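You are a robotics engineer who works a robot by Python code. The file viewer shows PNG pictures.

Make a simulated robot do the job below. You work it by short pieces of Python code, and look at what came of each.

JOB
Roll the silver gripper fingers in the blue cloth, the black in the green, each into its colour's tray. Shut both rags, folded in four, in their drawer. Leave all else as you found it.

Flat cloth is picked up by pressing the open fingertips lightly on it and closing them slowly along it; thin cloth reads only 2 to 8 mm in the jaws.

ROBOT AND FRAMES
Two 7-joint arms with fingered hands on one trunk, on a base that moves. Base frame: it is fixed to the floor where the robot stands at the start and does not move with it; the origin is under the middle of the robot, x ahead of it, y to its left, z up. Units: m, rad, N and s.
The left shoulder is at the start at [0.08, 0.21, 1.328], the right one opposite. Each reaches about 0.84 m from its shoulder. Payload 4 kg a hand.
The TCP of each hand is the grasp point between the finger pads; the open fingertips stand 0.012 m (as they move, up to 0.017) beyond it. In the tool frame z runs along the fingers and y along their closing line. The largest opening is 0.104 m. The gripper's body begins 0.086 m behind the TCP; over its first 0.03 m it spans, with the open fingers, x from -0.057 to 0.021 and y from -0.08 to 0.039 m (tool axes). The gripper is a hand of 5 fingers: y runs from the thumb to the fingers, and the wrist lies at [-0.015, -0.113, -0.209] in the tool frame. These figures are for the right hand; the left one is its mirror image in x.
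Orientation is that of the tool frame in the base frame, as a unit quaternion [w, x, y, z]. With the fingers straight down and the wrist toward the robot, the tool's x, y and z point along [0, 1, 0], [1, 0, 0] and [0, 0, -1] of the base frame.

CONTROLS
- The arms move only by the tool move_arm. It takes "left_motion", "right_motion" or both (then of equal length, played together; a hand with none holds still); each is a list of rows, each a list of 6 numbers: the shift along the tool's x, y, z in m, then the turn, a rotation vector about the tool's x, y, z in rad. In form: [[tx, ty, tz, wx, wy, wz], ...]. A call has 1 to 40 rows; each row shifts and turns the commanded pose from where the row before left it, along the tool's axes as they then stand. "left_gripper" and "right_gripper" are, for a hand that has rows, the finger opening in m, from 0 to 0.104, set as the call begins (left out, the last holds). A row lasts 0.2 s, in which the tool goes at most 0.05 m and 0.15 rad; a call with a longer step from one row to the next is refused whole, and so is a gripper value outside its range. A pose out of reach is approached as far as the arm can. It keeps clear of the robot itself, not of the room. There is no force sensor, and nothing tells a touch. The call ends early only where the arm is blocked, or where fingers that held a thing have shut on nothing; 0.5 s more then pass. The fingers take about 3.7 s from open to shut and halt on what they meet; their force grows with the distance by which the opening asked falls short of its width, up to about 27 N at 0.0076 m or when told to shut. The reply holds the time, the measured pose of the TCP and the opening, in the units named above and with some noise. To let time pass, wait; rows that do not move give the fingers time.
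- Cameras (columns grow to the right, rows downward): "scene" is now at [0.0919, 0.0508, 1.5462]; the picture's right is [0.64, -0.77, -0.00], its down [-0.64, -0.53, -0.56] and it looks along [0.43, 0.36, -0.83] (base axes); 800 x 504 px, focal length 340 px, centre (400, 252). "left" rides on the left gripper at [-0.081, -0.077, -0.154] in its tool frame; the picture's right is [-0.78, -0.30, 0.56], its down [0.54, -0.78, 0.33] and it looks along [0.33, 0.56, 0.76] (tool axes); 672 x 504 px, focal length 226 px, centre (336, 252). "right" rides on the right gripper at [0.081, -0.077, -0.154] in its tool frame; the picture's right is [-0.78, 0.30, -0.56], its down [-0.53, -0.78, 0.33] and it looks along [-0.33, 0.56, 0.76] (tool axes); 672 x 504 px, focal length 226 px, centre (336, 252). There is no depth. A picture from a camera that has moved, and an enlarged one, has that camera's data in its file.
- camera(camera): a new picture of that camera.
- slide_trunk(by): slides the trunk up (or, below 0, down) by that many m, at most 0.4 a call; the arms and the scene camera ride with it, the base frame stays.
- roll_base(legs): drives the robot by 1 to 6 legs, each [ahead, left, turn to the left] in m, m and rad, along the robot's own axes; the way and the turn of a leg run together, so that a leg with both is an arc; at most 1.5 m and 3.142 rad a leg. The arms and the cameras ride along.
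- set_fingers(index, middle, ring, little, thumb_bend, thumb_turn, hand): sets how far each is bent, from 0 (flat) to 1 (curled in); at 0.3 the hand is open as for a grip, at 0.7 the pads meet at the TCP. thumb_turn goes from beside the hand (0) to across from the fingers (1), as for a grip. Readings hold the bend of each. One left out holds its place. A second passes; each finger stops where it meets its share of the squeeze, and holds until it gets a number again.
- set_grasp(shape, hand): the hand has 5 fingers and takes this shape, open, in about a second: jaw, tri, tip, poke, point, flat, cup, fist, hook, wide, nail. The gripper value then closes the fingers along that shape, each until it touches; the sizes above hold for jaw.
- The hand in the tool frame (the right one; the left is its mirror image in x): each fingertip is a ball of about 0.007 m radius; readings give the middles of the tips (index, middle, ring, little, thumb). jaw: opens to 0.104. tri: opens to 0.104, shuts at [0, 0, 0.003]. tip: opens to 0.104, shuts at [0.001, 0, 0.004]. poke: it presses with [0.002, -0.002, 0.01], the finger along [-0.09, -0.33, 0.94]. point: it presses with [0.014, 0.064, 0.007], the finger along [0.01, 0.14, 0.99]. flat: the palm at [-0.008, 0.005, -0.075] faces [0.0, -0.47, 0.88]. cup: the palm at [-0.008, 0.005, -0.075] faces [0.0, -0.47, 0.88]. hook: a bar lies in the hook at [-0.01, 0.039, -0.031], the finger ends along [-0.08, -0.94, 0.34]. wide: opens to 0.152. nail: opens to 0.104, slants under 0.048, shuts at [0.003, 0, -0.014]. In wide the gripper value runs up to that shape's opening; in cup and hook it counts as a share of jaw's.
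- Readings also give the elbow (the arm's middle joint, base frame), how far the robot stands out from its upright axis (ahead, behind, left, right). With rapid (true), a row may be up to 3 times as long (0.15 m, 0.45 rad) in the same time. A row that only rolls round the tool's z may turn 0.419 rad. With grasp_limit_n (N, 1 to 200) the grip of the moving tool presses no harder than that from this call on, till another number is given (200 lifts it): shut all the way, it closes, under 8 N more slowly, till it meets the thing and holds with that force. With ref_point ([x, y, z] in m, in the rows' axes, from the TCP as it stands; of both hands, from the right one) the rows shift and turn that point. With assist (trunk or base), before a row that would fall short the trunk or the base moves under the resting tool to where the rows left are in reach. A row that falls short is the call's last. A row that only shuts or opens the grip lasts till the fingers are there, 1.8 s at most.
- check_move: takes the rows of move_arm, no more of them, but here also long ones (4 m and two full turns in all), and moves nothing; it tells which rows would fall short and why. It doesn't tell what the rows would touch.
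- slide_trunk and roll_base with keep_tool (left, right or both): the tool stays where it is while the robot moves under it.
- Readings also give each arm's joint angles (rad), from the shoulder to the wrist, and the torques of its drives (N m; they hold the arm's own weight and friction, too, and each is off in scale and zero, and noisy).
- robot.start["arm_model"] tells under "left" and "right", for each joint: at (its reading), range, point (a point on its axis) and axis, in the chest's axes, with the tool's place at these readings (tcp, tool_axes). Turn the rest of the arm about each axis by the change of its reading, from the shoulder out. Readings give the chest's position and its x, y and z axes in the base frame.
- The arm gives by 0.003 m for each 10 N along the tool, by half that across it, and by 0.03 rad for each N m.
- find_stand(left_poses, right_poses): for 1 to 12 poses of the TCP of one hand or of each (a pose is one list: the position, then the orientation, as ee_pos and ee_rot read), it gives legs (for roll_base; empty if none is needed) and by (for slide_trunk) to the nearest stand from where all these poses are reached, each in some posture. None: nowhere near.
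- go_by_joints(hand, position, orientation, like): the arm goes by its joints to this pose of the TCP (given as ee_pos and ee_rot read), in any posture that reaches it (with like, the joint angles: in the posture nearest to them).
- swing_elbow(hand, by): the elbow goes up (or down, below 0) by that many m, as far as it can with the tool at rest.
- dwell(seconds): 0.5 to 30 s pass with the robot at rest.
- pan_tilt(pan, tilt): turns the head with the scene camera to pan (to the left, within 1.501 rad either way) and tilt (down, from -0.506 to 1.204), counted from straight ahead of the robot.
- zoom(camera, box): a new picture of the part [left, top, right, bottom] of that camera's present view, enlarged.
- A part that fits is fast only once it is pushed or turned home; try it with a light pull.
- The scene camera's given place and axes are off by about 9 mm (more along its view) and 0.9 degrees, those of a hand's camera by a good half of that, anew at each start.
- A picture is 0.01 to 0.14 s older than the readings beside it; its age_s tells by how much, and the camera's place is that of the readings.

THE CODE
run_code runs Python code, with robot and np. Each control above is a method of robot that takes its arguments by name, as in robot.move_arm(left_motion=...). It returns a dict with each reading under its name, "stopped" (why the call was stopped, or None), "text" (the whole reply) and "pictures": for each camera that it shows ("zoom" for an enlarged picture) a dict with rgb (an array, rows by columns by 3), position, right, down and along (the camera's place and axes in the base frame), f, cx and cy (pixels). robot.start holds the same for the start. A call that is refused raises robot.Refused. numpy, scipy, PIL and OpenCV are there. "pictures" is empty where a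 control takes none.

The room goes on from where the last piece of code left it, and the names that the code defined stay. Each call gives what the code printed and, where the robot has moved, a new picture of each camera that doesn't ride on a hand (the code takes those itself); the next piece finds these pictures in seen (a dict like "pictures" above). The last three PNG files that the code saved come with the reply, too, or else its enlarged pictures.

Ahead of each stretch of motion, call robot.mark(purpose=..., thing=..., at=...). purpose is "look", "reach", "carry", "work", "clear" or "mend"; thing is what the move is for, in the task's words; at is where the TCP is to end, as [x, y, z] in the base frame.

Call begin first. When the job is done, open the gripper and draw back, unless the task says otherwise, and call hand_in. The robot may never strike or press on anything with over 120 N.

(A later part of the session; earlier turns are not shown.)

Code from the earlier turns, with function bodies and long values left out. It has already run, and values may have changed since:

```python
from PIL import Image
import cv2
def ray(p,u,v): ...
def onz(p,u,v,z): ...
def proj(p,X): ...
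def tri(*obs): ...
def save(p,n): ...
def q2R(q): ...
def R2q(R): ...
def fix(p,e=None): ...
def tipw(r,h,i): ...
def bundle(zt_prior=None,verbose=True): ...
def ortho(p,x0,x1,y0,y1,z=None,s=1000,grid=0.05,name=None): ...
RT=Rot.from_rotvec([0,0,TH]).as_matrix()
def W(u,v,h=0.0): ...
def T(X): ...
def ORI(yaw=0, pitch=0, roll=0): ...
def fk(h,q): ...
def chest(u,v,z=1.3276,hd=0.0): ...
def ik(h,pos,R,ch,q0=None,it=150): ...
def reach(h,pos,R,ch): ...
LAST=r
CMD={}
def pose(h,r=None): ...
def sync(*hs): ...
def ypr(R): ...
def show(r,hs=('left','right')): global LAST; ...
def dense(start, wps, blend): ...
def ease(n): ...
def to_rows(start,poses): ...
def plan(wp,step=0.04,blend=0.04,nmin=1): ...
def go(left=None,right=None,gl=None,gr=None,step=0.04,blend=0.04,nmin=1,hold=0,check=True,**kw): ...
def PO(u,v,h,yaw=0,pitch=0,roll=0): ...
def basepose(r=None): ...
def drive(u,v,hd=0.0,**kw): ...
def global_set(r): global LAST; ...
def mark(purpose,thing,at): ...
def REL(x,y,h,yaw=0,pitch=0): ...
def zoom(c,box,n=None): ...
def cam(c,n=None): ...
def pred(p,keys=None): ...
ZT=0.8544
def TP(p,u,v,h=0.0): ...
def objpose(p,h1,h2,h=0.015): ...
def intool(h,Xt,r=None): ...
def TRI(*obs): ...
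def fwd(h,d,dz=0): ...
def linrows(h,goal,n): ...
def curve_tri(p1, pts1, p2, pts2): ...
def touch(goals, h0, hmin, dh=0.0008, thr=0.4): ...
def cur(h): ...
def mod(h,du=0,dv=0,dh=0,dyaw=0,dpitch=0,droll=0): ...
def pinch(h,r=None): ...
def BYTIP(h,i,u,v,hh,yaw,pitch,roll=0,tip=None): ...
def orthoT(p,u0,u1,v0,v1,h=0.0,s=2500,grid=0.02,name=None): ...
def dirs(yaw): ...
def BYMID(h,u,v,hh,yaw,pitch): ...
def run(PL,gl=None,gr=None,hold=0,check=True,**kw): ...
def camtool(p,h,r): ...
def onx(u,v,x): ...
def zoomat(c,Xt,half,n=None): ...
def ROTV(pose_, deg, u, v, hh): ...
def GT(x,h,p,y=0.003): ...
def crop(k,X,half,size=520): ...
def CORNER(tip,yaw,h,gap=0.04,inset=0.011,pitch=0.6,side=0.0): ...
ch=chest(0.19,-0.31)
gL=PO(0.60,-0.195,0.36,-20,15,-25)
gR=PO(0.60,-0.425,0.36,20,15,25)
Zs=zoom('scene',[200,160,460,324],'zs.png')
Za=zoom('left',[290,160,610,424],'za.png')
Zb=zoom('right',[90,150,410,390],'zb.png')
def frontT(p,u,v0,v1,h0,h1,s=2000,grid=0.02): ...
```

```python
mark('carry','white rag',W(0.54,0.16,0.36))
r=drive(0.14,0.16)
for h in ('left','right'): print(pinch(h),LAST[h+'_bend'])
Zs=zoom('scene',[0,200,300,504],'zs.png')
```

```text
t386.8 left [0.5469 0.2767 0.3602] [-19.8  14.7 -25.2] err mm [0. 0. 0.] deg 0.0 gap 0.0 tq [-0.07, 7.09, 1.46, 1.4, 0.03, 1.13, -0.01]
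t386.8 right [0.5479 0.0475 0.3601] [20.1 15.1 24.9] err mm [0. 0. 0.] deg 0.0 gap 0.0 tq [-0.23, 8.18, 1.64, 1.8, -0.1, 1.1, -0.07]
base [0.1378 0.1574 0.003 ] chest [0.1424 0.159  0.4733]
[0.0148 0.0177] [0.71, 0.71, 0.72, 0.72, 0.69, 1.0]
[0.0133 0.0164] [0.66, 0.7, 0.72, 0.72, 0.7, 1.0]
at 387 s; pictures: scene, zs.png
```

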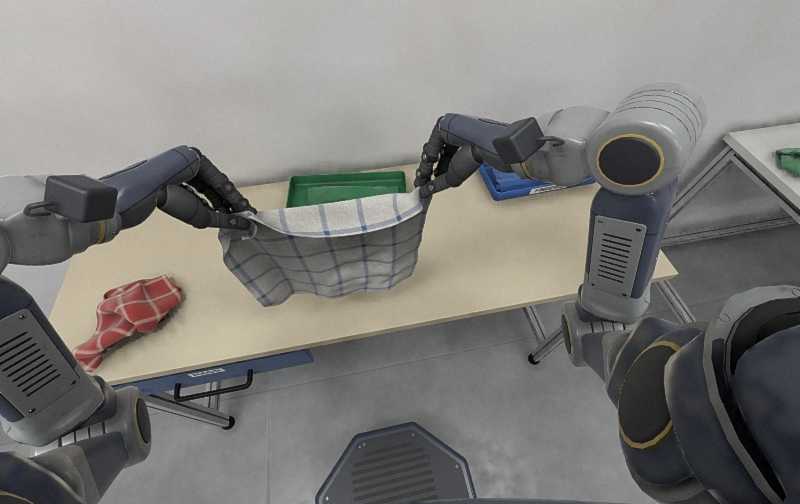

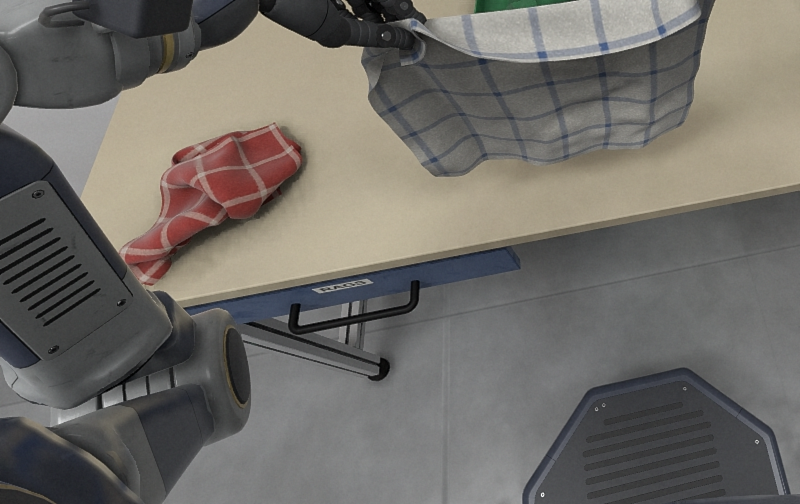

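```python
vc=0.162; sp=0.1145
def PAIR(u,h,yaw,pitch,roll,sp_=None,vc_=None,duL=0,duR=0):
    s=sp if sp_ is None else sp_; c=vc if vc_ is None else vc_
    return PO(u+duL,c+s,h,-yaw,pitch,-roll),PO(u+duR,c-s,h,yaw,pitch,roll)
def gop(pairs,**kw): return go(left=[p[0] for p in pairs],right=[p[1] for p in pairs],**kw)
mark('work','white rag',W(0.585,0.162,0.01))
r=gop([PAIR(0.465,0.31,20,12,25),PAIR(0.465,0.19,20,6,25),PAIR(0.58,0.135,20,2,25),PAIR(0.715,0.125,20,0,25)],step=0.028,blend=0.05)
for h in ('left','right'): print(pinch(h),LAST[h+'_bend'])
Zs=zoomat('scene',(0.6,0.18,0.03),130,'zs.png'); Za=cam('left','za.png'); Zb=cam('right','zb.png')
```

```text
CHECK: right hand would fall short: row 4 (row 4: the arm would meet the robot's body; short by 0.005 m and 0.0 rad; another posture of the arm reaches the last pose; with assist the robot looks for a place from which the rows are in reach)
left fingertips at the last pose, as now bent (base frame): [[0.674, 0.352, 0.981], [0.68, 0.369, 0.97], [0.682, 0.384, 0.967], [0.687, 0.403, 0.973], [0.664, 0.362, 0.976]]
right fingertips at the last pose, as now bent (base frame): [[0.709, 0.139, 0.976], [0.713, 0.129, 0.971], [0.715, 0.111, 0.967], [0.726, 0.095, 0.972], [0.698, 0.132, 0.976]]
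Traceback (most recent call last):
  File "code144", line 7, in <module>
    r=gop([PAIR(0.465,0.31,20,12,25),PAIR(0.465,0.19,20,6,25),PAIR(0.58,0.135,20,2,25),PAIR(0.715,0.125,20,0,25)],step=0.028,blend=0.05)
  File "code144", line 5, in gop
    def gop(pairs,**kw): return go(left=[p[0] for p in pairs],right=[p[1] for p in pairs],**kw)
                                ~~^^^^^^^^^^^^^^^^^^^^^^^^^^^^^^^^^^^^^^^^^^^^^^^^^^^^^^^^^^^^^
  File "code10", line 67, in go
    return run(plan(wp,step,blend,nmin),gl,gr,hold,check,**kw)
  File "code74", line 8, in run
    print('CHECK:',c['text'][:900]); raise RuntimeError('rows fall short')
                                     ^^^^^^^^^^^^^^^^^^^^^^^^^^^^^^^^^^^^^
RuntimeError: rows fall short
at 387 s; pictures: scene
```

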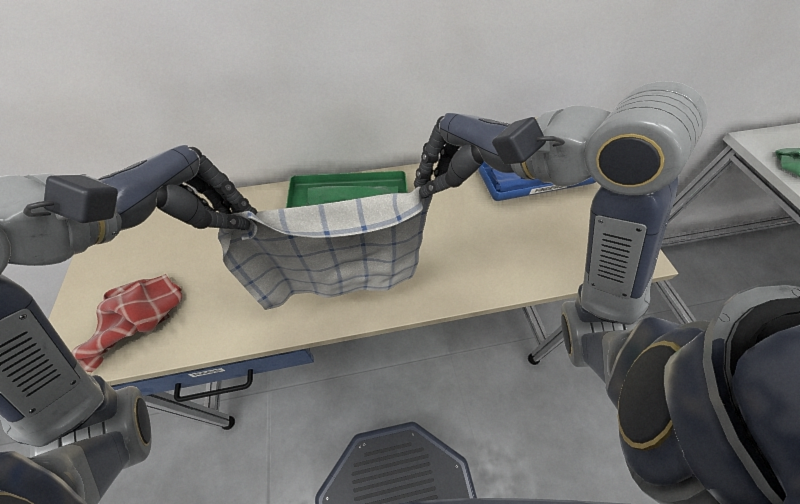

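```python
def chk(left=None,right=None,step=0.04,blend=0.04):
    wp={h:w for h,w in (('left',left),('right',right)) if w}; PL=plan(wp,step,blend,1)
    c=robot.check_move(**{h+'_motion':to_rows(CMD[h],PL[h]) for h in PL})
    ok='every row is in reach' in c['text']
    return ok,len(list(PL.values())[0]),('' if ok else c['text'].split('fingertips')[0][:400])
def chkp(pairs,**kw): return chk([p[0] for p in pairs],[p[1] for p in pairs],**kw)
for (y,p,ro,u0,h0) in [(20,0,25,0.47,0.29),(30,0,25,0.47,0.29),(35,3,22,0.47,0.29),(30,5,30,0.47,0.29),(30,0,25,0.48,0.28),(40,0,20,0.475,0.285)]:
    print(y,p,ro,u0,h0,chkp([PAIR(u0,h0,y,p,ro),PAIR(u0,0.18,y,0,25),PAIR(0.58,0.135,20,0,25),PAIR(0.715,0.125,20,0,25)],step=0.028,blend=0.04))
```

```text
20 0 25 0.47 0.29 (True, 18, '')
30 0 25 0.47 0.29 (True, 19, '')
35 3 22 0.47 0.29 (True, 19, '')
30 5 30 0.47 0.29 (True, 18, '')
30 0 25 0.48 0.28 (True, 18, '')
40 0 20 0.475 0.285 (True, 20, '')
at 388 s; pictures: scene
```

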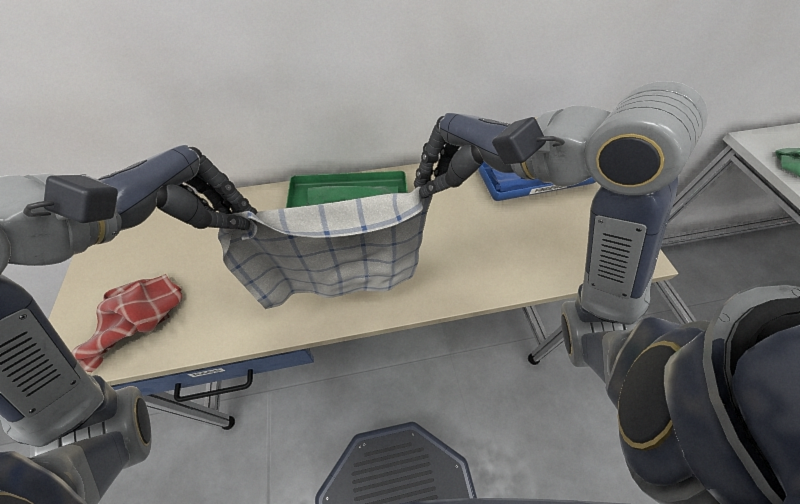

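```python
P_=[PAIR(0.458,0.315,25,0,25),PAIR(0.462,0.18,25,0,25),PAIR(0.58,0.135,20,0,25),PAIR(0.715,0.125,20,0,25)]
ok=chkp(P_,step=0.022,blend=0.035); print(ok)
if not ok[0]: P_[0]=PAIR(0.468,0.30,25,0,25); P_[1]=PAIR(0.468,0.18,25,0,25)
r=gop(P_,step=0.022,blend=0.035)
for h in ('left','right'): print(pinch(h),LAST[h+'_bend'])
Zs=zoomat('scene',(0.6,0.18,0.03),130,'zs.png'); Za=cam('left','za.png'); Zb=cam('right','zb.png')
```

```text
(True, 24, '')
t393.5 left [0.7159 0.2757 0.1262] [-20.1   0.2 -24.8] err mm [ 0.9 -0.8  1.2] deg 0.3 gap 0.0 tq [-0.08, 10.18, 3.27, 4.84, 0.38, 0.82, 0.02]
t393.5 right [0.7153 0.0464 0.1253] [20.1  0.1 24.8] err mm [ 0.3 -1.1  0.3] deg 0.2 gap 0.0 tq [0.06, 11.55, 3.15, 5.44, 0.49, 0.73, -0.12]
[0.0148 0.0177] [0.71, 0.71, 0.72, 0.72, 0.69, 1.0]
[0.0139 0.0166] [0.66, 0.7, 0.72, 0.72, 0.7, 1.0]
at 394 s; pictures: scene, zs.png, za.png, zb.png
```

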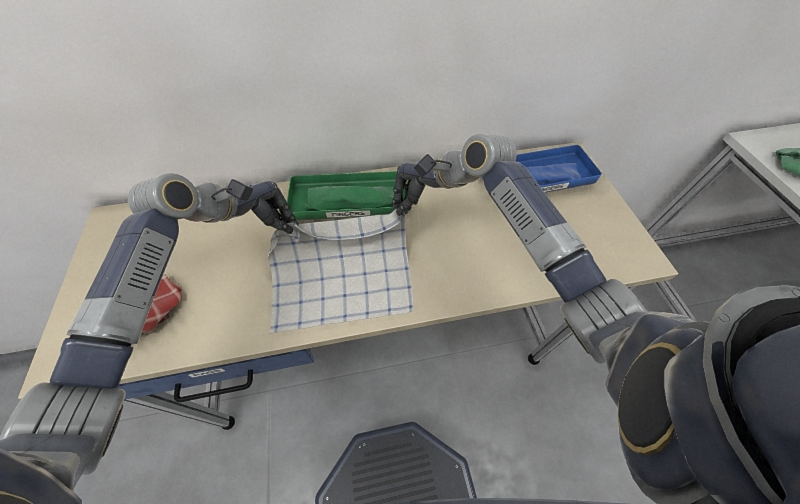

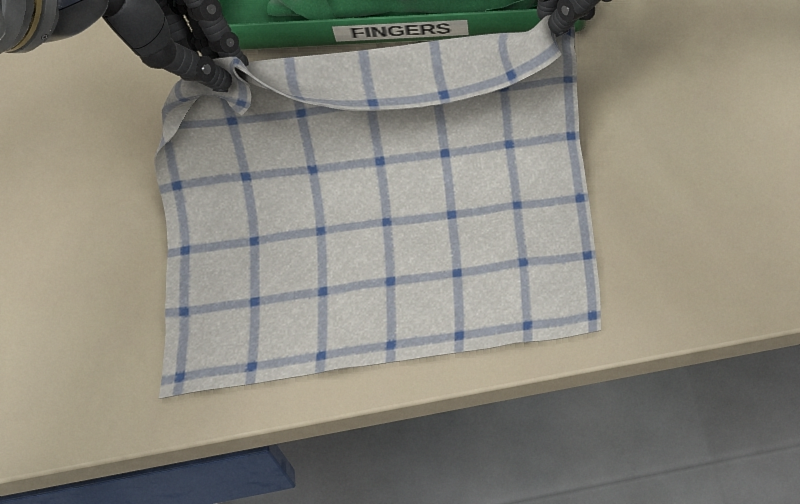

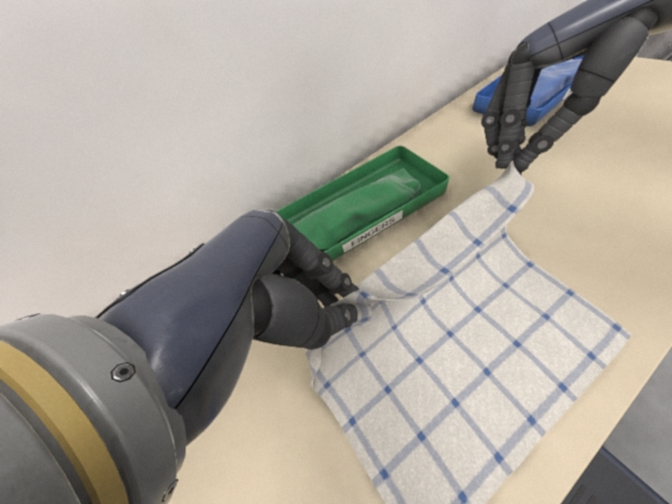

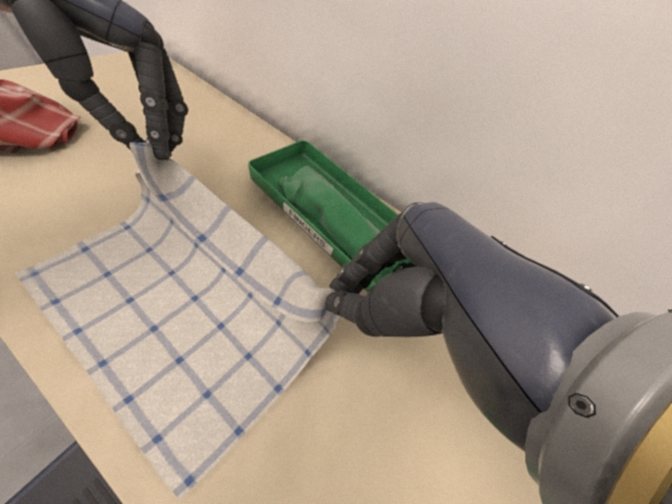

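```python
print('D',TP(Zs,161,398,0.001),TP(Zb,178,496,0.001),TP(Zb,18,275,0.001)); print('C',TP(Zs,601,331,0.001),TP(Za,630,336,0.001))
for px in [(180,377),(184,312),(185,250),(177,186),(391,345),(390,281),(386,222),(380,161),(592,316),(587,255),(580,198),(571,135)]: print(px,TP(Zs,*px,0.001))
print('hem mid',TRI((Zs,373,102),(Za,446,271),(Zb,201,238)),'edge',TRI((Zs,373,110),(Za,447,277)))
Zc=zoomat('scene',(0.71,0.29,0.11),34,'zc.png'); Zd=zoomat('scene',(0.71,0.045,0.11),34,'zd.png'); Ze=zoomat('right',(0.70,0.05,0.11),56,'ze.png')
for h in ('left','right'): print([np.round(T(tipw(LAST,h,i)),4) for i in range(5)])
```

```text
D [0.5376 0.3541 0.001 ] [0.5307 0.0521 0.001 ] [0.541  0.3494 0.001 ]
C [0.5273 0.0511 0.001 ] [0.5295 0.0573 0.001 ]
(180, 377) [0.5503 0.3415 0.001 ]
(184, 312) [0.599  0.3387 0.001 ]
(185, 250) [0.6493 0.3378 0.001 ]
(177, 186) [0.7066 0.3436 0.001 ]
(391, 345) [0.5456 0.1973 0.001 ]
(390, 281) [0.5949 0.1926 0.001 ]
(386, 222) [0.6443 0.1902 0.001 ]
(380, 161) [0.6994 0.189  0.001 ]
(592, 316) [0.5397 0.0549 0.001 ]
(587, 255) [0.588  0.0481 0.001 ]
(580, 198) [0.6366 0.0431 0.001 ]
(571, 135) [0.6946 0.0381 0.001 ]
hem mid (array([0.683 , 0.1826, 0.0987]), [[-0.7, 1.1], [0.2, -0.8], [0.2, -0.1]]) edge (array([0.6798, 0.1837, 0.0933]), [[-0.8, 1.5], [-0.1, -1.2]])
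[array([0.7123, 0.2664, 0.1276]), array([0.721 , 0.2834, 0.1172]), array([0.7244, 0.2988, 0.1136]), array([0.7316, 0.3155, 0.1202]), array([0.705 , 0.2782, 0.1226])]
[array([0.721 , 0.0512, 0.1221]), array([0.7239, 0.0409, 0.1171]), array([0.723 , 0.0222, 0.1123]), array([0.7315, 0.0061, 0.1181]), array([0.7085, 0.0451, 0.1217])]
at 394 s; pictures: zc.png, zd.png, ze.png
```

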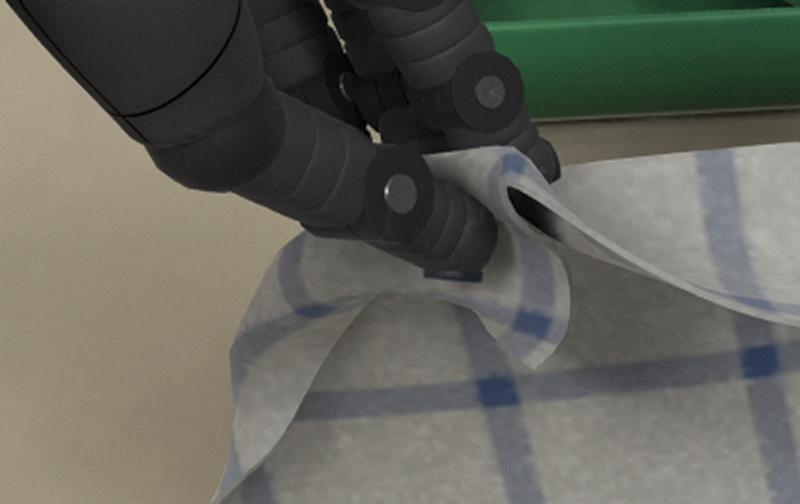

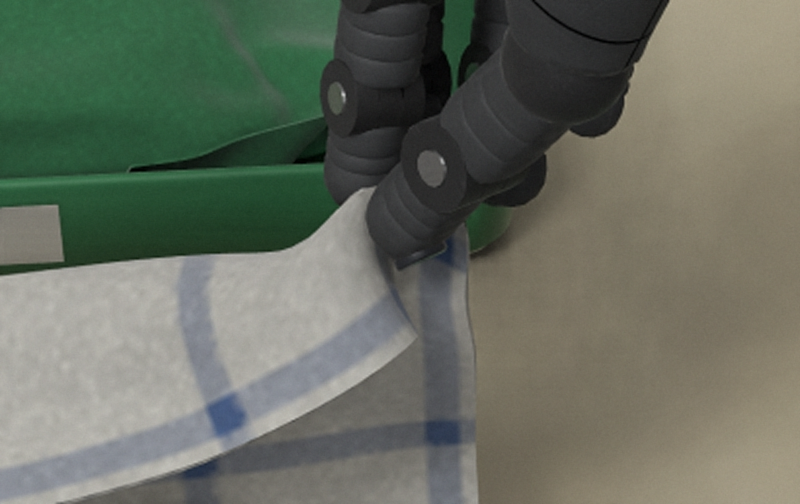

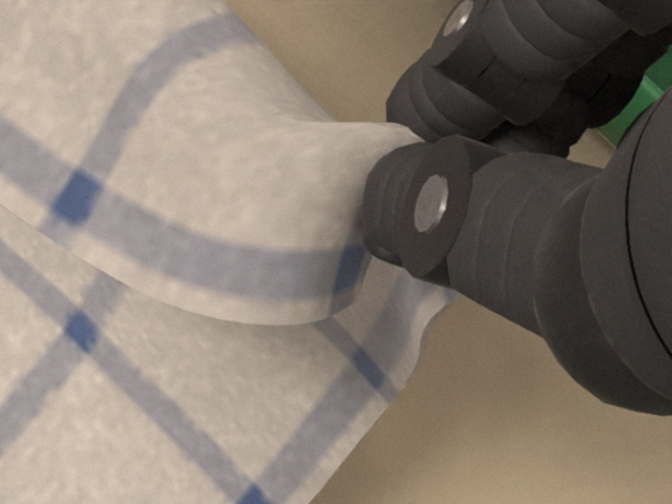

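```python
P_=[PAIR(0.665,0.112,26,0,19,vc_=0.166),PAIR(0.612,0.082,36,0.5,9,vc_=0.171),PAIR(0.574,0.052,43,0.6,2,vc_=0.174,duL=0.001,duR=-0.001)]
r=gop(P_,step=0.018,blend=0.03)
for h in ('left','right'): print(pinch(h),LAST[h+'_bend'])
Zs=zoomat('scene',(0.6,0.19,0.02),110,'zs.png'); Za=cam('left','za.png'); Zb=cam('right','zb.png')
```

```text
t396.6 left [0.576  0.2873 0.0522] [-43.    0.6  -1.8] err mm [ 1.  -1.2  0.2] deg 0.2 gap 0.0 tq [0.6, 3.45, 1.93, 5.49, 0.1, 0.55, -0.09]
t396.6 right [0.5733 0.0595 0.0517] [42.8  0.4  2.3] err mm [ 0.3 -0.  -0.3] deg 0.5 gap 0.0 tq [-0.27, 3.56, 1.63, 6.11, 0.0, 0.54, -0.09]
[0.0156 0.0174] [0.71, 0.71, 0.72, 0.72, 0.69, 1.0]
[0.0139 0.0166] [0.65, 0.7, 0.72, 0.72, 0.7, 1.0]
at 398 s; pictures: scene, zs.png, za.png, zb.png
```

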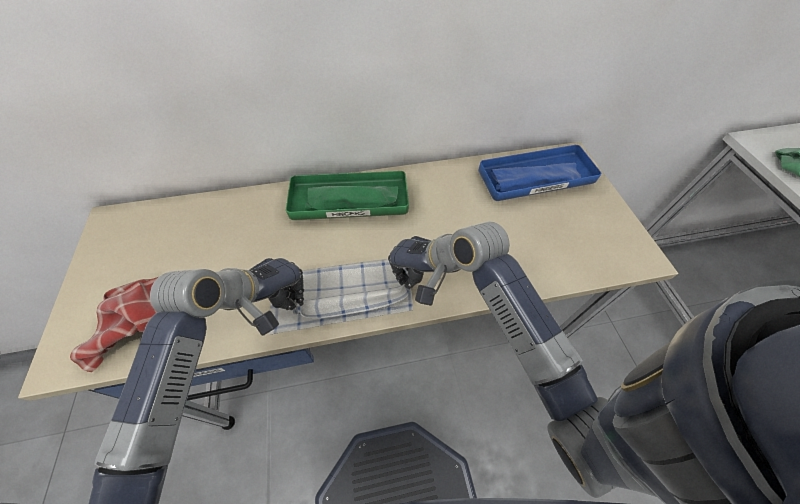

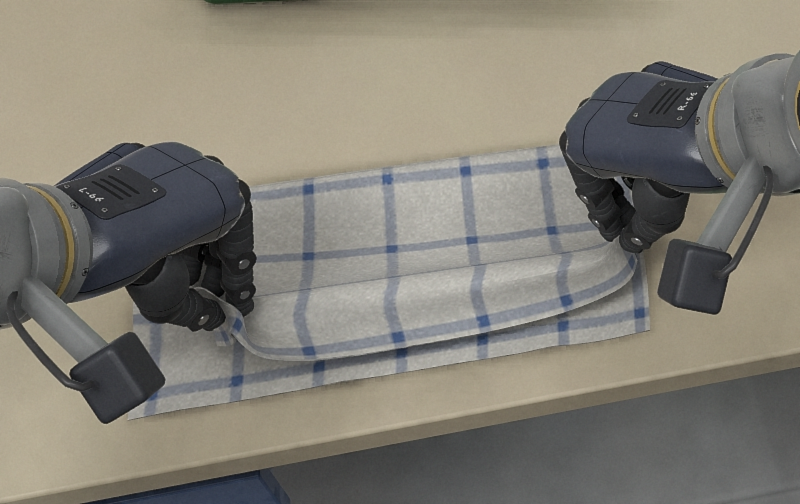

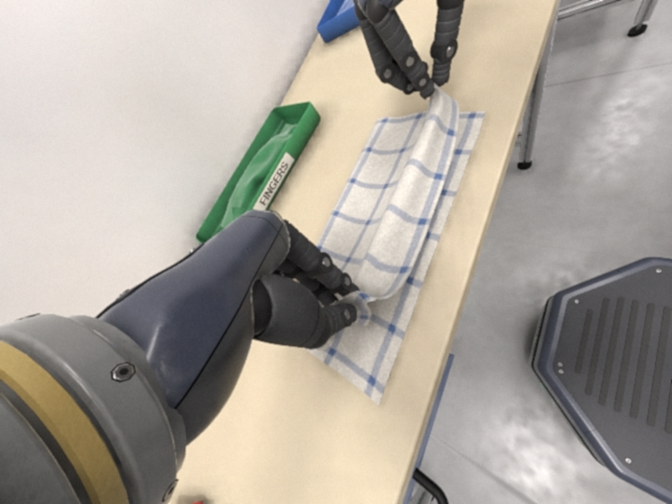

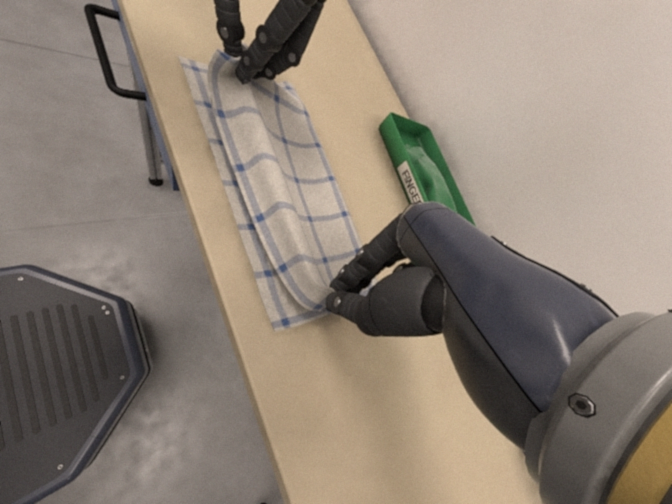

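```python
print('row0 col3',TRI((Zs,398,337),(Za,422,220),(Zb,258,217)))
print('row0 col2',TRI((Zs,311,352),(Za,404,271),(Zb,239,167)))
print('row0 col5',TRI((Zs,566,300),(Zb,283,267)))
print('row2 col3',TRI((Zs,392,248),(Za,371,222)),TRI((Zs,392,248),(Zb,309,226)))
print('row3 col3',TRI((Zs,388,178),(Za,335,214)))
print('bottom',TP(Zs,127,419,0.001),TP(Zs,650,330,0.001),TP(Zs,399,367,0.001))
Zc=zoomat('left',(0.565,0.29,0.04),56,'zc.png'); Ze=zoomat('right',(0.565,0.06,0.04),56,'ze.png'); Zd=zoomat('right',(0.58,0.28,0.03),56,'zd.png')
```

```text
row0 col3 (array([ 0.5653,  0.1829, -0.0219]), [[30.4, -4.7], [-2.7, 7.0], [-3.6, -10.6]])
row0 col2 (array([ 0.5664,  0.2432, -0.0245]), [[19.7, -1.9], [-3.0, 6.0], [-1.6, -5.0]])
row0 col5 (array([0.5492, 0.0986, 0.0242]), [[-0.2, -0.5], [-0.3, 0.1]])
row2 col3 (array([0.6124, 0.1965, 0.0041]), [[0.6, 1.9], [-1.1, -0.1]]) (array([ 0.7203,  0.2076, -0.1744]), [[3.1, -11.0], [-4.3, -0.3]])
row3 col3 (array([0.6631, 0.1943, 0.0082]), [[-1.1, -1.3], [0.8, -0.0]])
bottom [0.5351 0.3573 0.001 ] [0.5306 0.0513 0.001 ] [0.5363 0.2012 0.001 ]
at 400 s; pictures: zc.png, ze.png, zd.png
```

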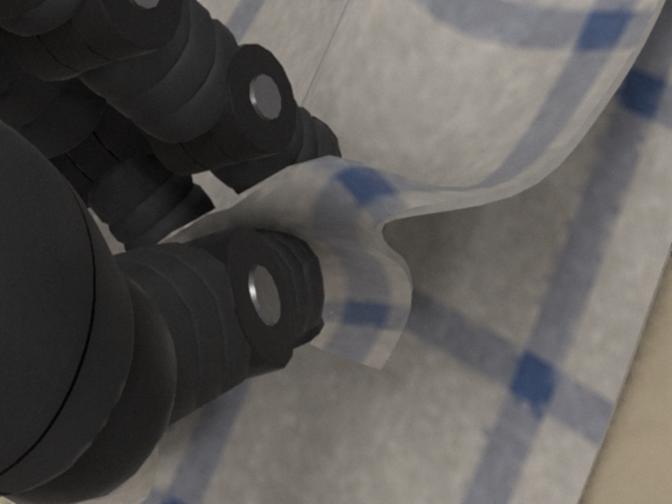

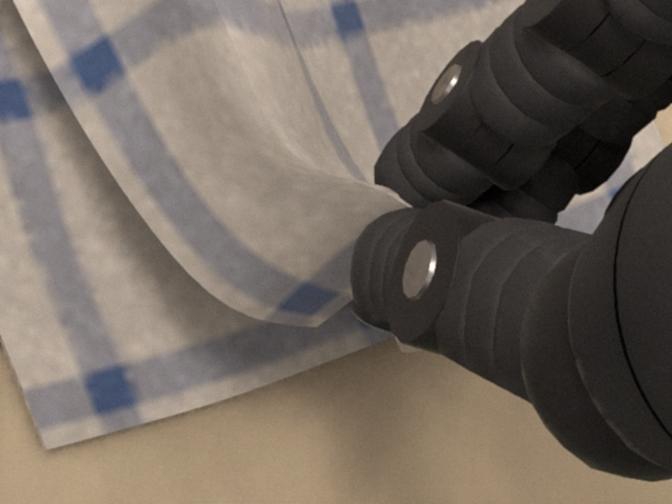

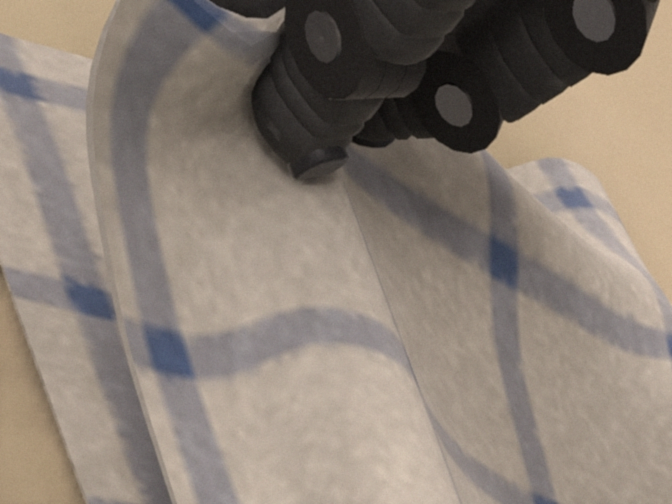

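```python
P_=[PAIR(0.578,0.032,44,0.6,1,vc_=0.175,duL=0.001,duR=-0.001),PAIR(0.589,0.0135,45,0.6,0,vc_=0.176,duL=0.0,duR=-0.002)]
r=gop(P_,step=0.008,blend=0.01)
for h in ('left','right'): print(pinch(h),LAST[h+'_bend'])
Zs=zoomat('scene',(0.6,0.19,0.02),110,'zs.png'); Za=cam('left','za.png'); Zb=cam('right','zb.png')
```

```text
t401.8 left [0.5892 0.2897 0.0144] [-45.2   0.4   0.2] err mm [ 0.2 -0.8  0.9] deg 0.4 gap 0.0 tq [0.36, 4.92, 2.51, 4.89, 0.04, 0.67, -0.03]
t401.8 right [0.5872 0.0612 0.015 ] [45.1  0.5  0. ] err mm [ 0.2 -0.3  1.5] deg 0.2 gap 0.0 tq [0.8, 4.12, 1.65, 4.53, -0.27, 0.54, -0.24]
[0.0156 0.0174] [0.71, 0.71, 0.72, 0.72, 0.69, 1.0]
[0.0139 0.0166] [0.65, 0.7, 0.72, 0.72, 0.7, 1.0]
at 403 s; pictures: scene, zs.png, za.png, zb.png
```

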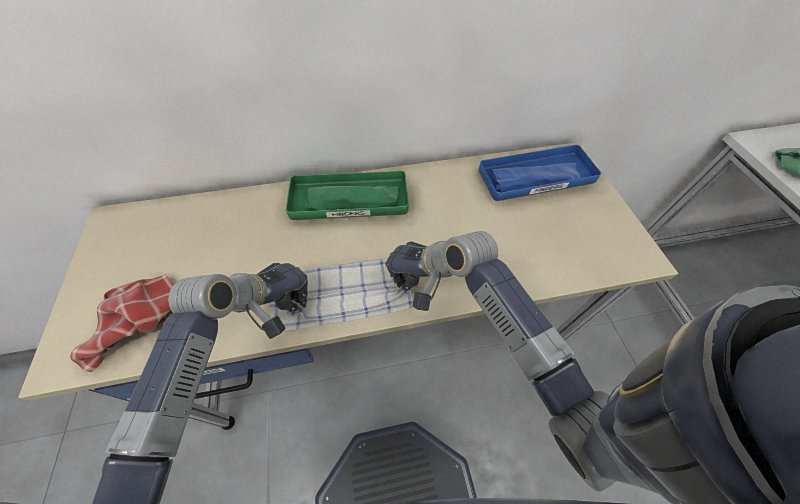

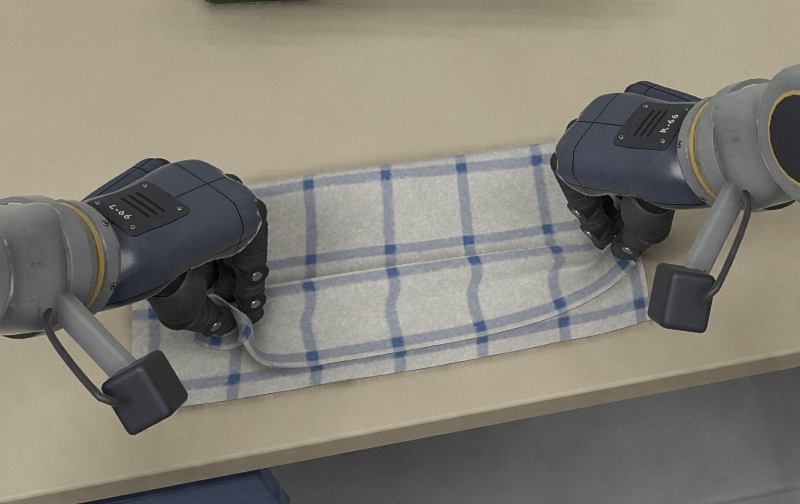

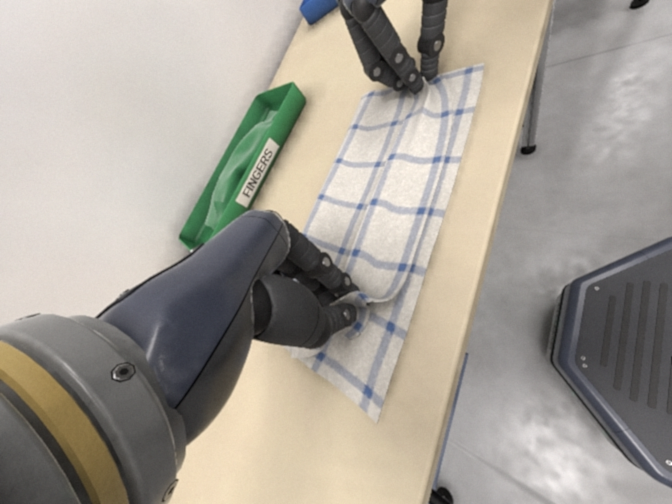

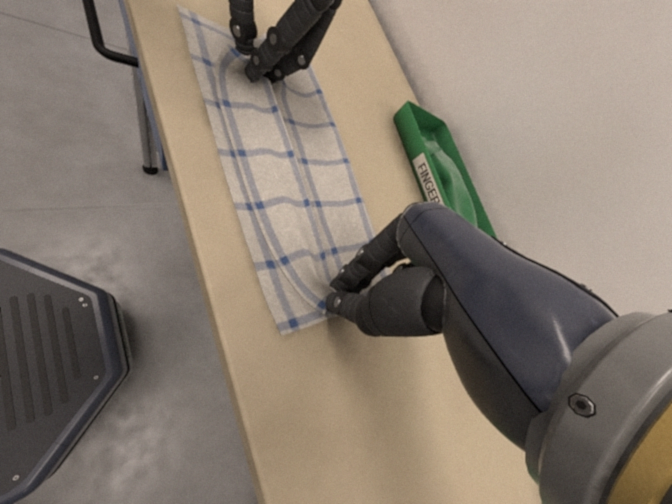

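```python
Zc=zoomat('left',(0.575,0.305,0.01),60,'zc.png'); Ze=zoomat('right',(0.575,0.055,0.01),60,'ze.png'); Zd=zoomat('scene',(0.575,0.31,0.01),34,'zd.png')
for h in ('left','right'): print([np.round(T(tipw(LAST,h,i)),4) for i in range(5)])
```

```text
[array([0.5822, 0.283 , 0.0115]), array([0.5993, 0.2966, 0.0101]), array([0.6089, 0.3091, 0.0134]), array([0.6193, 0.318 , 0.0271]), array([0.582 , 0.2986, 0.0106])]
[array([0.5915, 0.0669, 0.0111]), array([0.5993, 0.058 , 0.0109]), array([0.6067, 0.0404, 0.0139]), array([0.6182, 0.0322, 0.0267]), array([0.5828, 0.056 , 0.0112])]
at 404 s; pictures: zc.png, ze.png, zd.png
```

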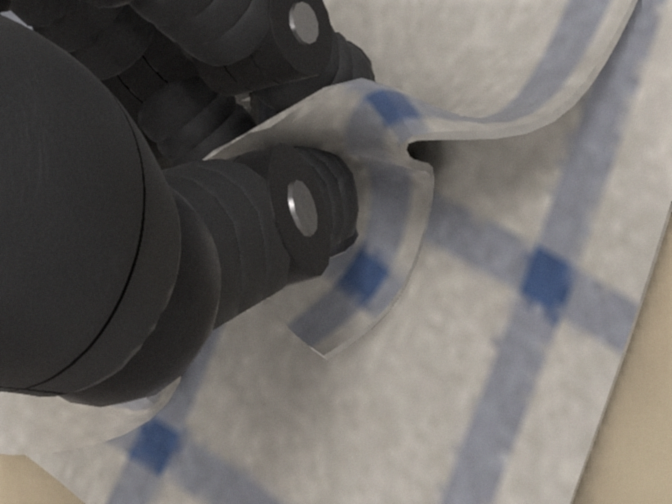

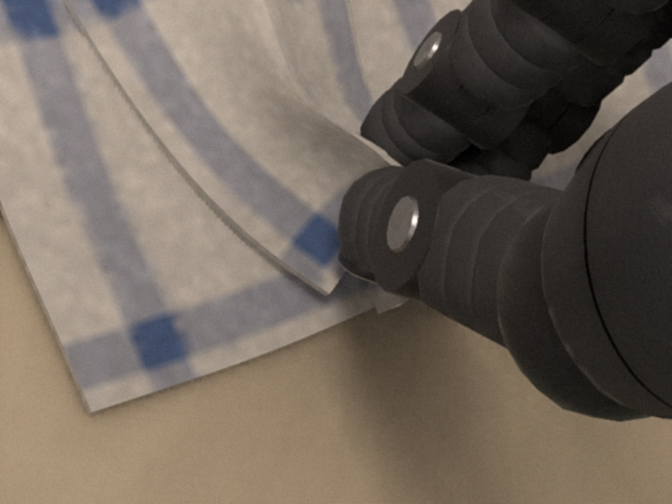

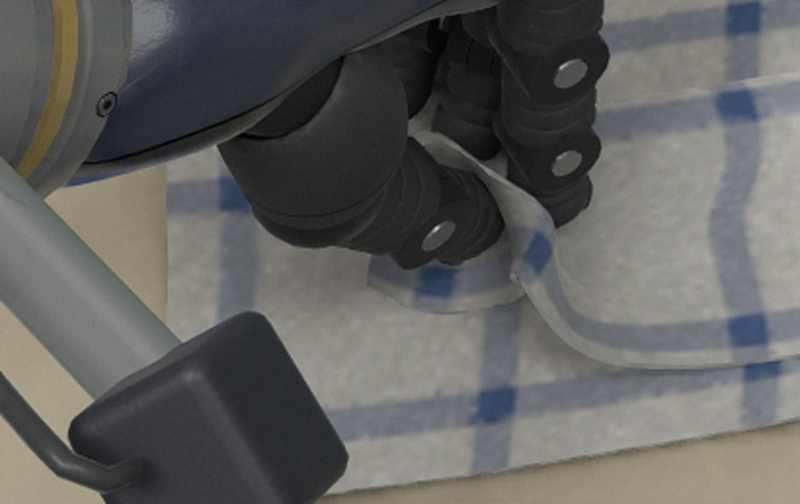

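```python
mark('work','white rag',fwd('left',-0.026)[0])
gl_=fwd('left',-0.027,-0.003); gr_=fwd('right',-0.021,-0.003); gr_=(gr_[0]+RT@np.array([-0.004,0.004,0]),gr_[1])
def down_then(h,goal,n,dz):
    rows=linrows(h,goal,n); return [(np.array([p[0],p[1],goal[0][2]]),R) for p,R in rows]
r=run({'left':down_then('left',gl_,9,0),'right':down_then('right',gr_,9,0)},gl=0.046,gr=0.038,hold=1)
for h in ('left','right'): print([np.round(T(tipw(LAST,h,i)),4) for i in range(5)])
Zc=zoomat('left',(0.57,0.32,0.01),80,'zc.png'); Ze=zoomat('right',(0.565,0.055,0.01),80,'ze.png'); Zs=zoomat('scene',(0.6,0.19,0.02),110,'zs.png')
```

```text
t406.2 left [0.5703 0.3086 0.0112] [-45.2   0.4   0.2] err mm [ 0.4 -1.   0.7] deg 0.4 gap 0.0458 tq [-0.6, 2.62, 1.63, 5.38, 0.5, 0.73, -0.01]
t406.2 right [0.5689 0.0493 0.011 ] [44.9  0.7  0.1] err mm [ 0.8 -1.3  0.5] deg 0.2 gap 0.0388 tq [-0.68, 1.99, 1.09, 5.7, 0.48, 0.62, -0.02]
[array([0.5875, 0.2834, 0.0072]), array([0.5983, 0.2949, 0.0073]), array([0.6119, 0.3065, 0.0113]), array([0.623 , 0.3158, 0.0245]), array([0.5485, 0.3301, 0.0082])]
[array([0.5829, 0.0716, 0.0072]), array([0.5953, 0.0594, 0.0076]), array([0.6075, 0.0474, 0.0108]), array([0.6195, 0.0399, 0.0231]), array([0.5492, 0.0298, 0.0076])]
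at 406 s; pictures: scene, zc.png, ze.png, zs.png
```

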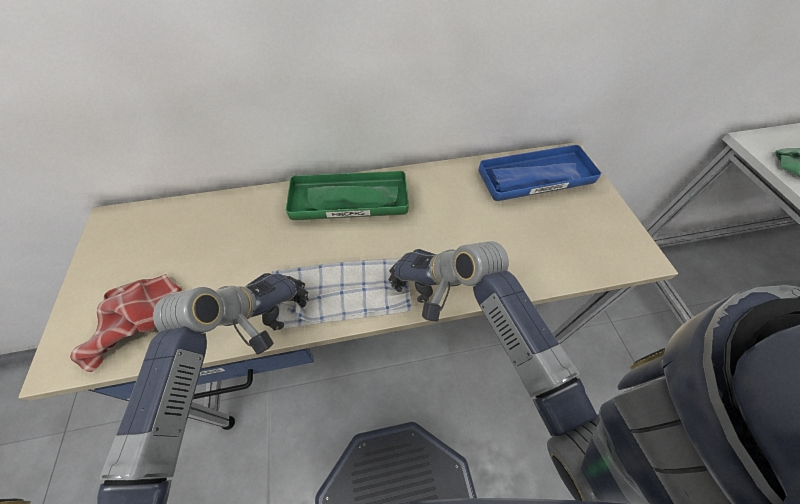

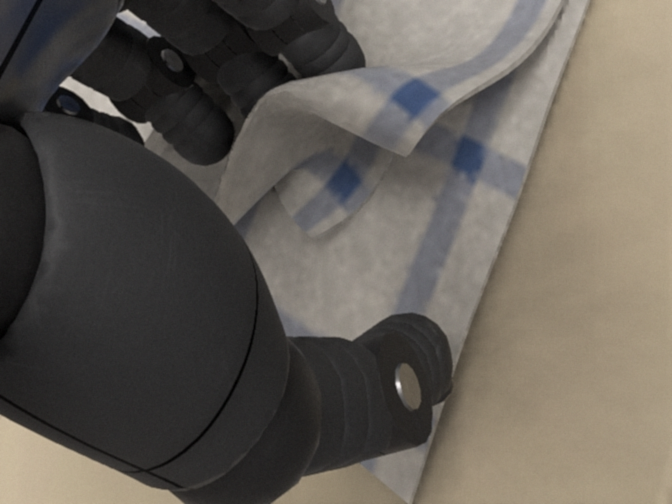

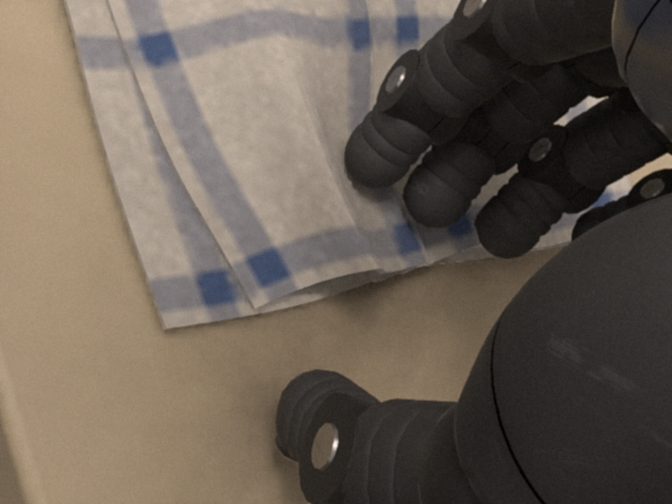

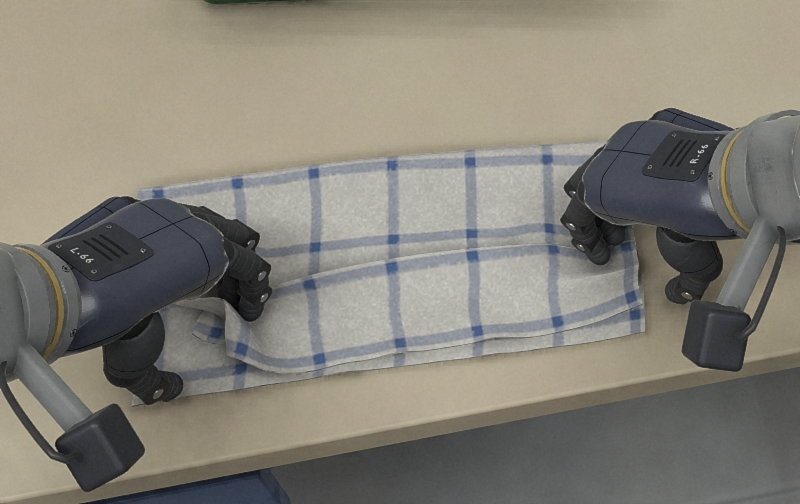

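```python
Zd=zoomat('scene',(0.575,0.31,0.01),34,'zd.png'); Zf=zoomat('right',(0.57,0.31,0.01),56,'zf.png')
print('cross',TRI((Zc,343,183),(Zs,213,334)),TP(Zc,343,183,0.005)); print('tip',TRI((Zc,318,238),(Zs,193,333)),TP(Zc,318,238,0.005)); print('over',TRI((Zc,408,155),(Zs,227,354)))
print('bottom corner',TP(Zc,412,503,0.001),'row6col1',TP(Zc,468,157,0.001))
```

```text
cross (array([0.5764, 0.3067, 0.0068]), [[3.2, -0.9], [-0.9, -0.7]]) [0.5784 0.3071 0.005 ]
tip (array([0.5814, 0.3194, 0.0022]), [[1.8, -0.8], [-0.6, -0.4]]) [0.5797 0.3195 0.005 ]
over (array([0.5593, 0.2976, 0.0133]), [[4.8, -0.5], [-0.9, -1.2]])
bottom corner [0.5436 0.3561 0.001 ] row6col1 [0.5548 0.294  0.001 ]
at 406 s; pictures: zd.png, zf.png
```

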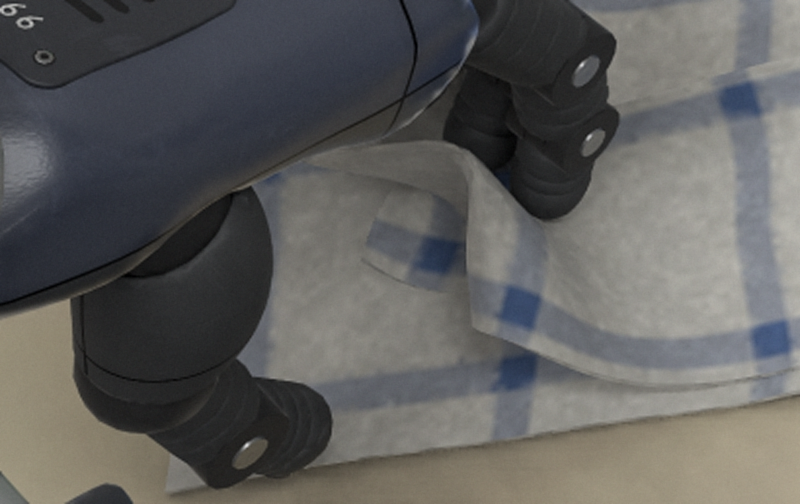

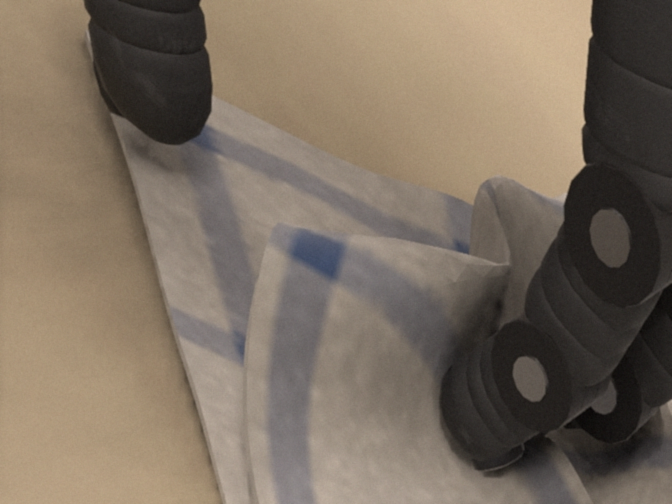

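```python
mark('mend','white rag',CORNER((0.584,0.3125),-50,0.005,gap=0.022,inset=0.0)[0])
r=go(left=[mod('left',dh=0.017),CORNER((0.584,0.3128),-50,0.028,gap=0.022,inset=0.0,pitch=2)],right=[mod('right',dh=0.03),PO(0.56,0.0,0.10,30,2)],gl=0.022,step=0.02,blend=0.01,nmin=5)
th=T(tipw(LAST,'left',4)); print(th)
g=BYTIP('left',4,0.584,0.3125,0.0,-50,2); g[0][2]=ZT+0.0055
r=go(left=[g],step=0.012)
print([np.round(T(tipw(LAST,'left',i)),4) for i in range(5)])
Zc=zoomat('left',(0.575,0.315,0.01),70,'zc.png'); Zd=zoomat('scene',(0.575,0.31,0.01),34,'zd.png')
```

```text
t408.4 left [0.5958 0.2984 0.028 ] [-49.7   1.8   0.1] err mm [ 0.3 -0.6 -0. ] deg 0.4 gap 0.0206 tq [0.19, 4.15, 1.84, 5.17, 0.42, 0.73, 0.0]
t408.4 right [ 0.5609 -0.0012  0.0998] [29.9  1.9  0.1] err mm [ 0.9 -1.2 -0.2] deg 0.2 gap 0.0388 tq [-0.55, 1.73, 1.28, 5.45, 0.17, 0.92, -0.09]
[0.583  0.312  0.0248]
t409.4 left [0.5967 0.2983 0.0085] [-50.    1.9   0. ] err mm [-0.  -0.5  3. ] deg 0.1 gap 0.0213 tq [-0.62, 4.09, 1.3, 2.79, 0.08, 0.23, -0.06]
[array([0.6039, 0.2808, 0.005 ]), array([0.617 , 0.2921, 0.0061]), array([0.6302, 0.3032, 0.0101]), array([0.6421, 0.3098, 0.021 ]), array([0.5839, 0.312 , 0.0053])]
at 409 s; pictures: scene, zc.png, zd.png
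```

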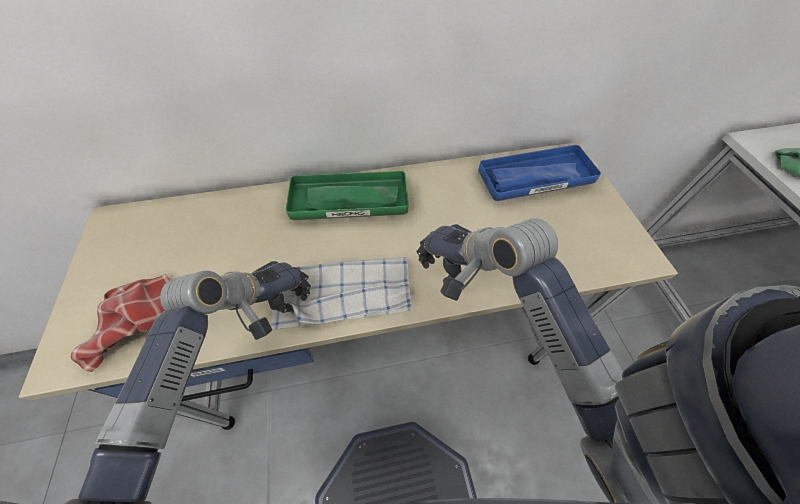

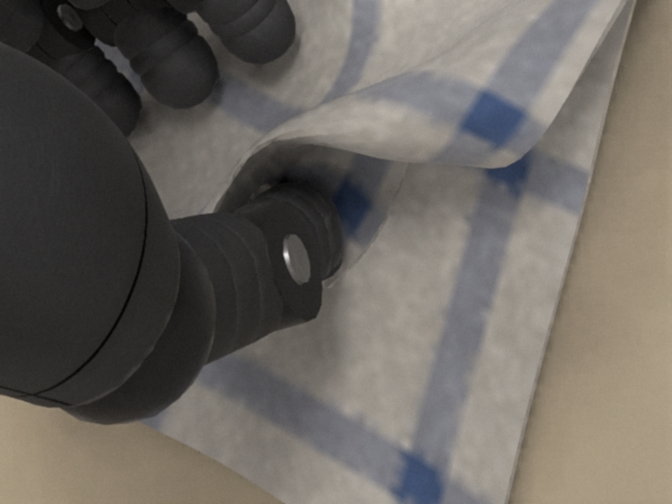

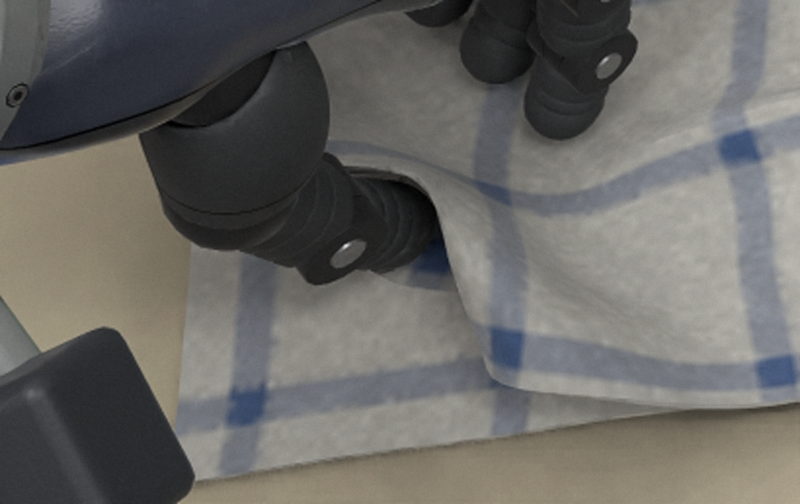

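```python
r=run({'left':linrows('left',fwd('left',-0.024),9)},gl=0.068,hold=1)
print([np.round(T(tipw(LAST,'left',i)),4) for i in range(5)])
Zc=zoomat('left',(0.57,0.325,0.01),90,'zc.png'); Zs=zoomat('scene',(0.6,0.19,0.02),110,'zs.png')
```

```text
t411.9 left [0.5821 0.3158 0.008 ] [-50.1   2.    0.1] err mm [ 0.7 -1.4  2.5] deg 0.1 gap 0.0318 tq [0.04, 4.27, 1.24, 3.39, -0.15, -0.01, 0.0]
[array([0.5922, 0.2955, 0.0044]), array([0.6034, 0.3062, 0.0048]), array([0.6149, 0.3206, 0.0084]), array([0.6256, 0.3286, 0.0206]), array([0.5678, 0.3327, 0.0054])]
at 412 s; pictures: scene, zc.png, zs.png
```

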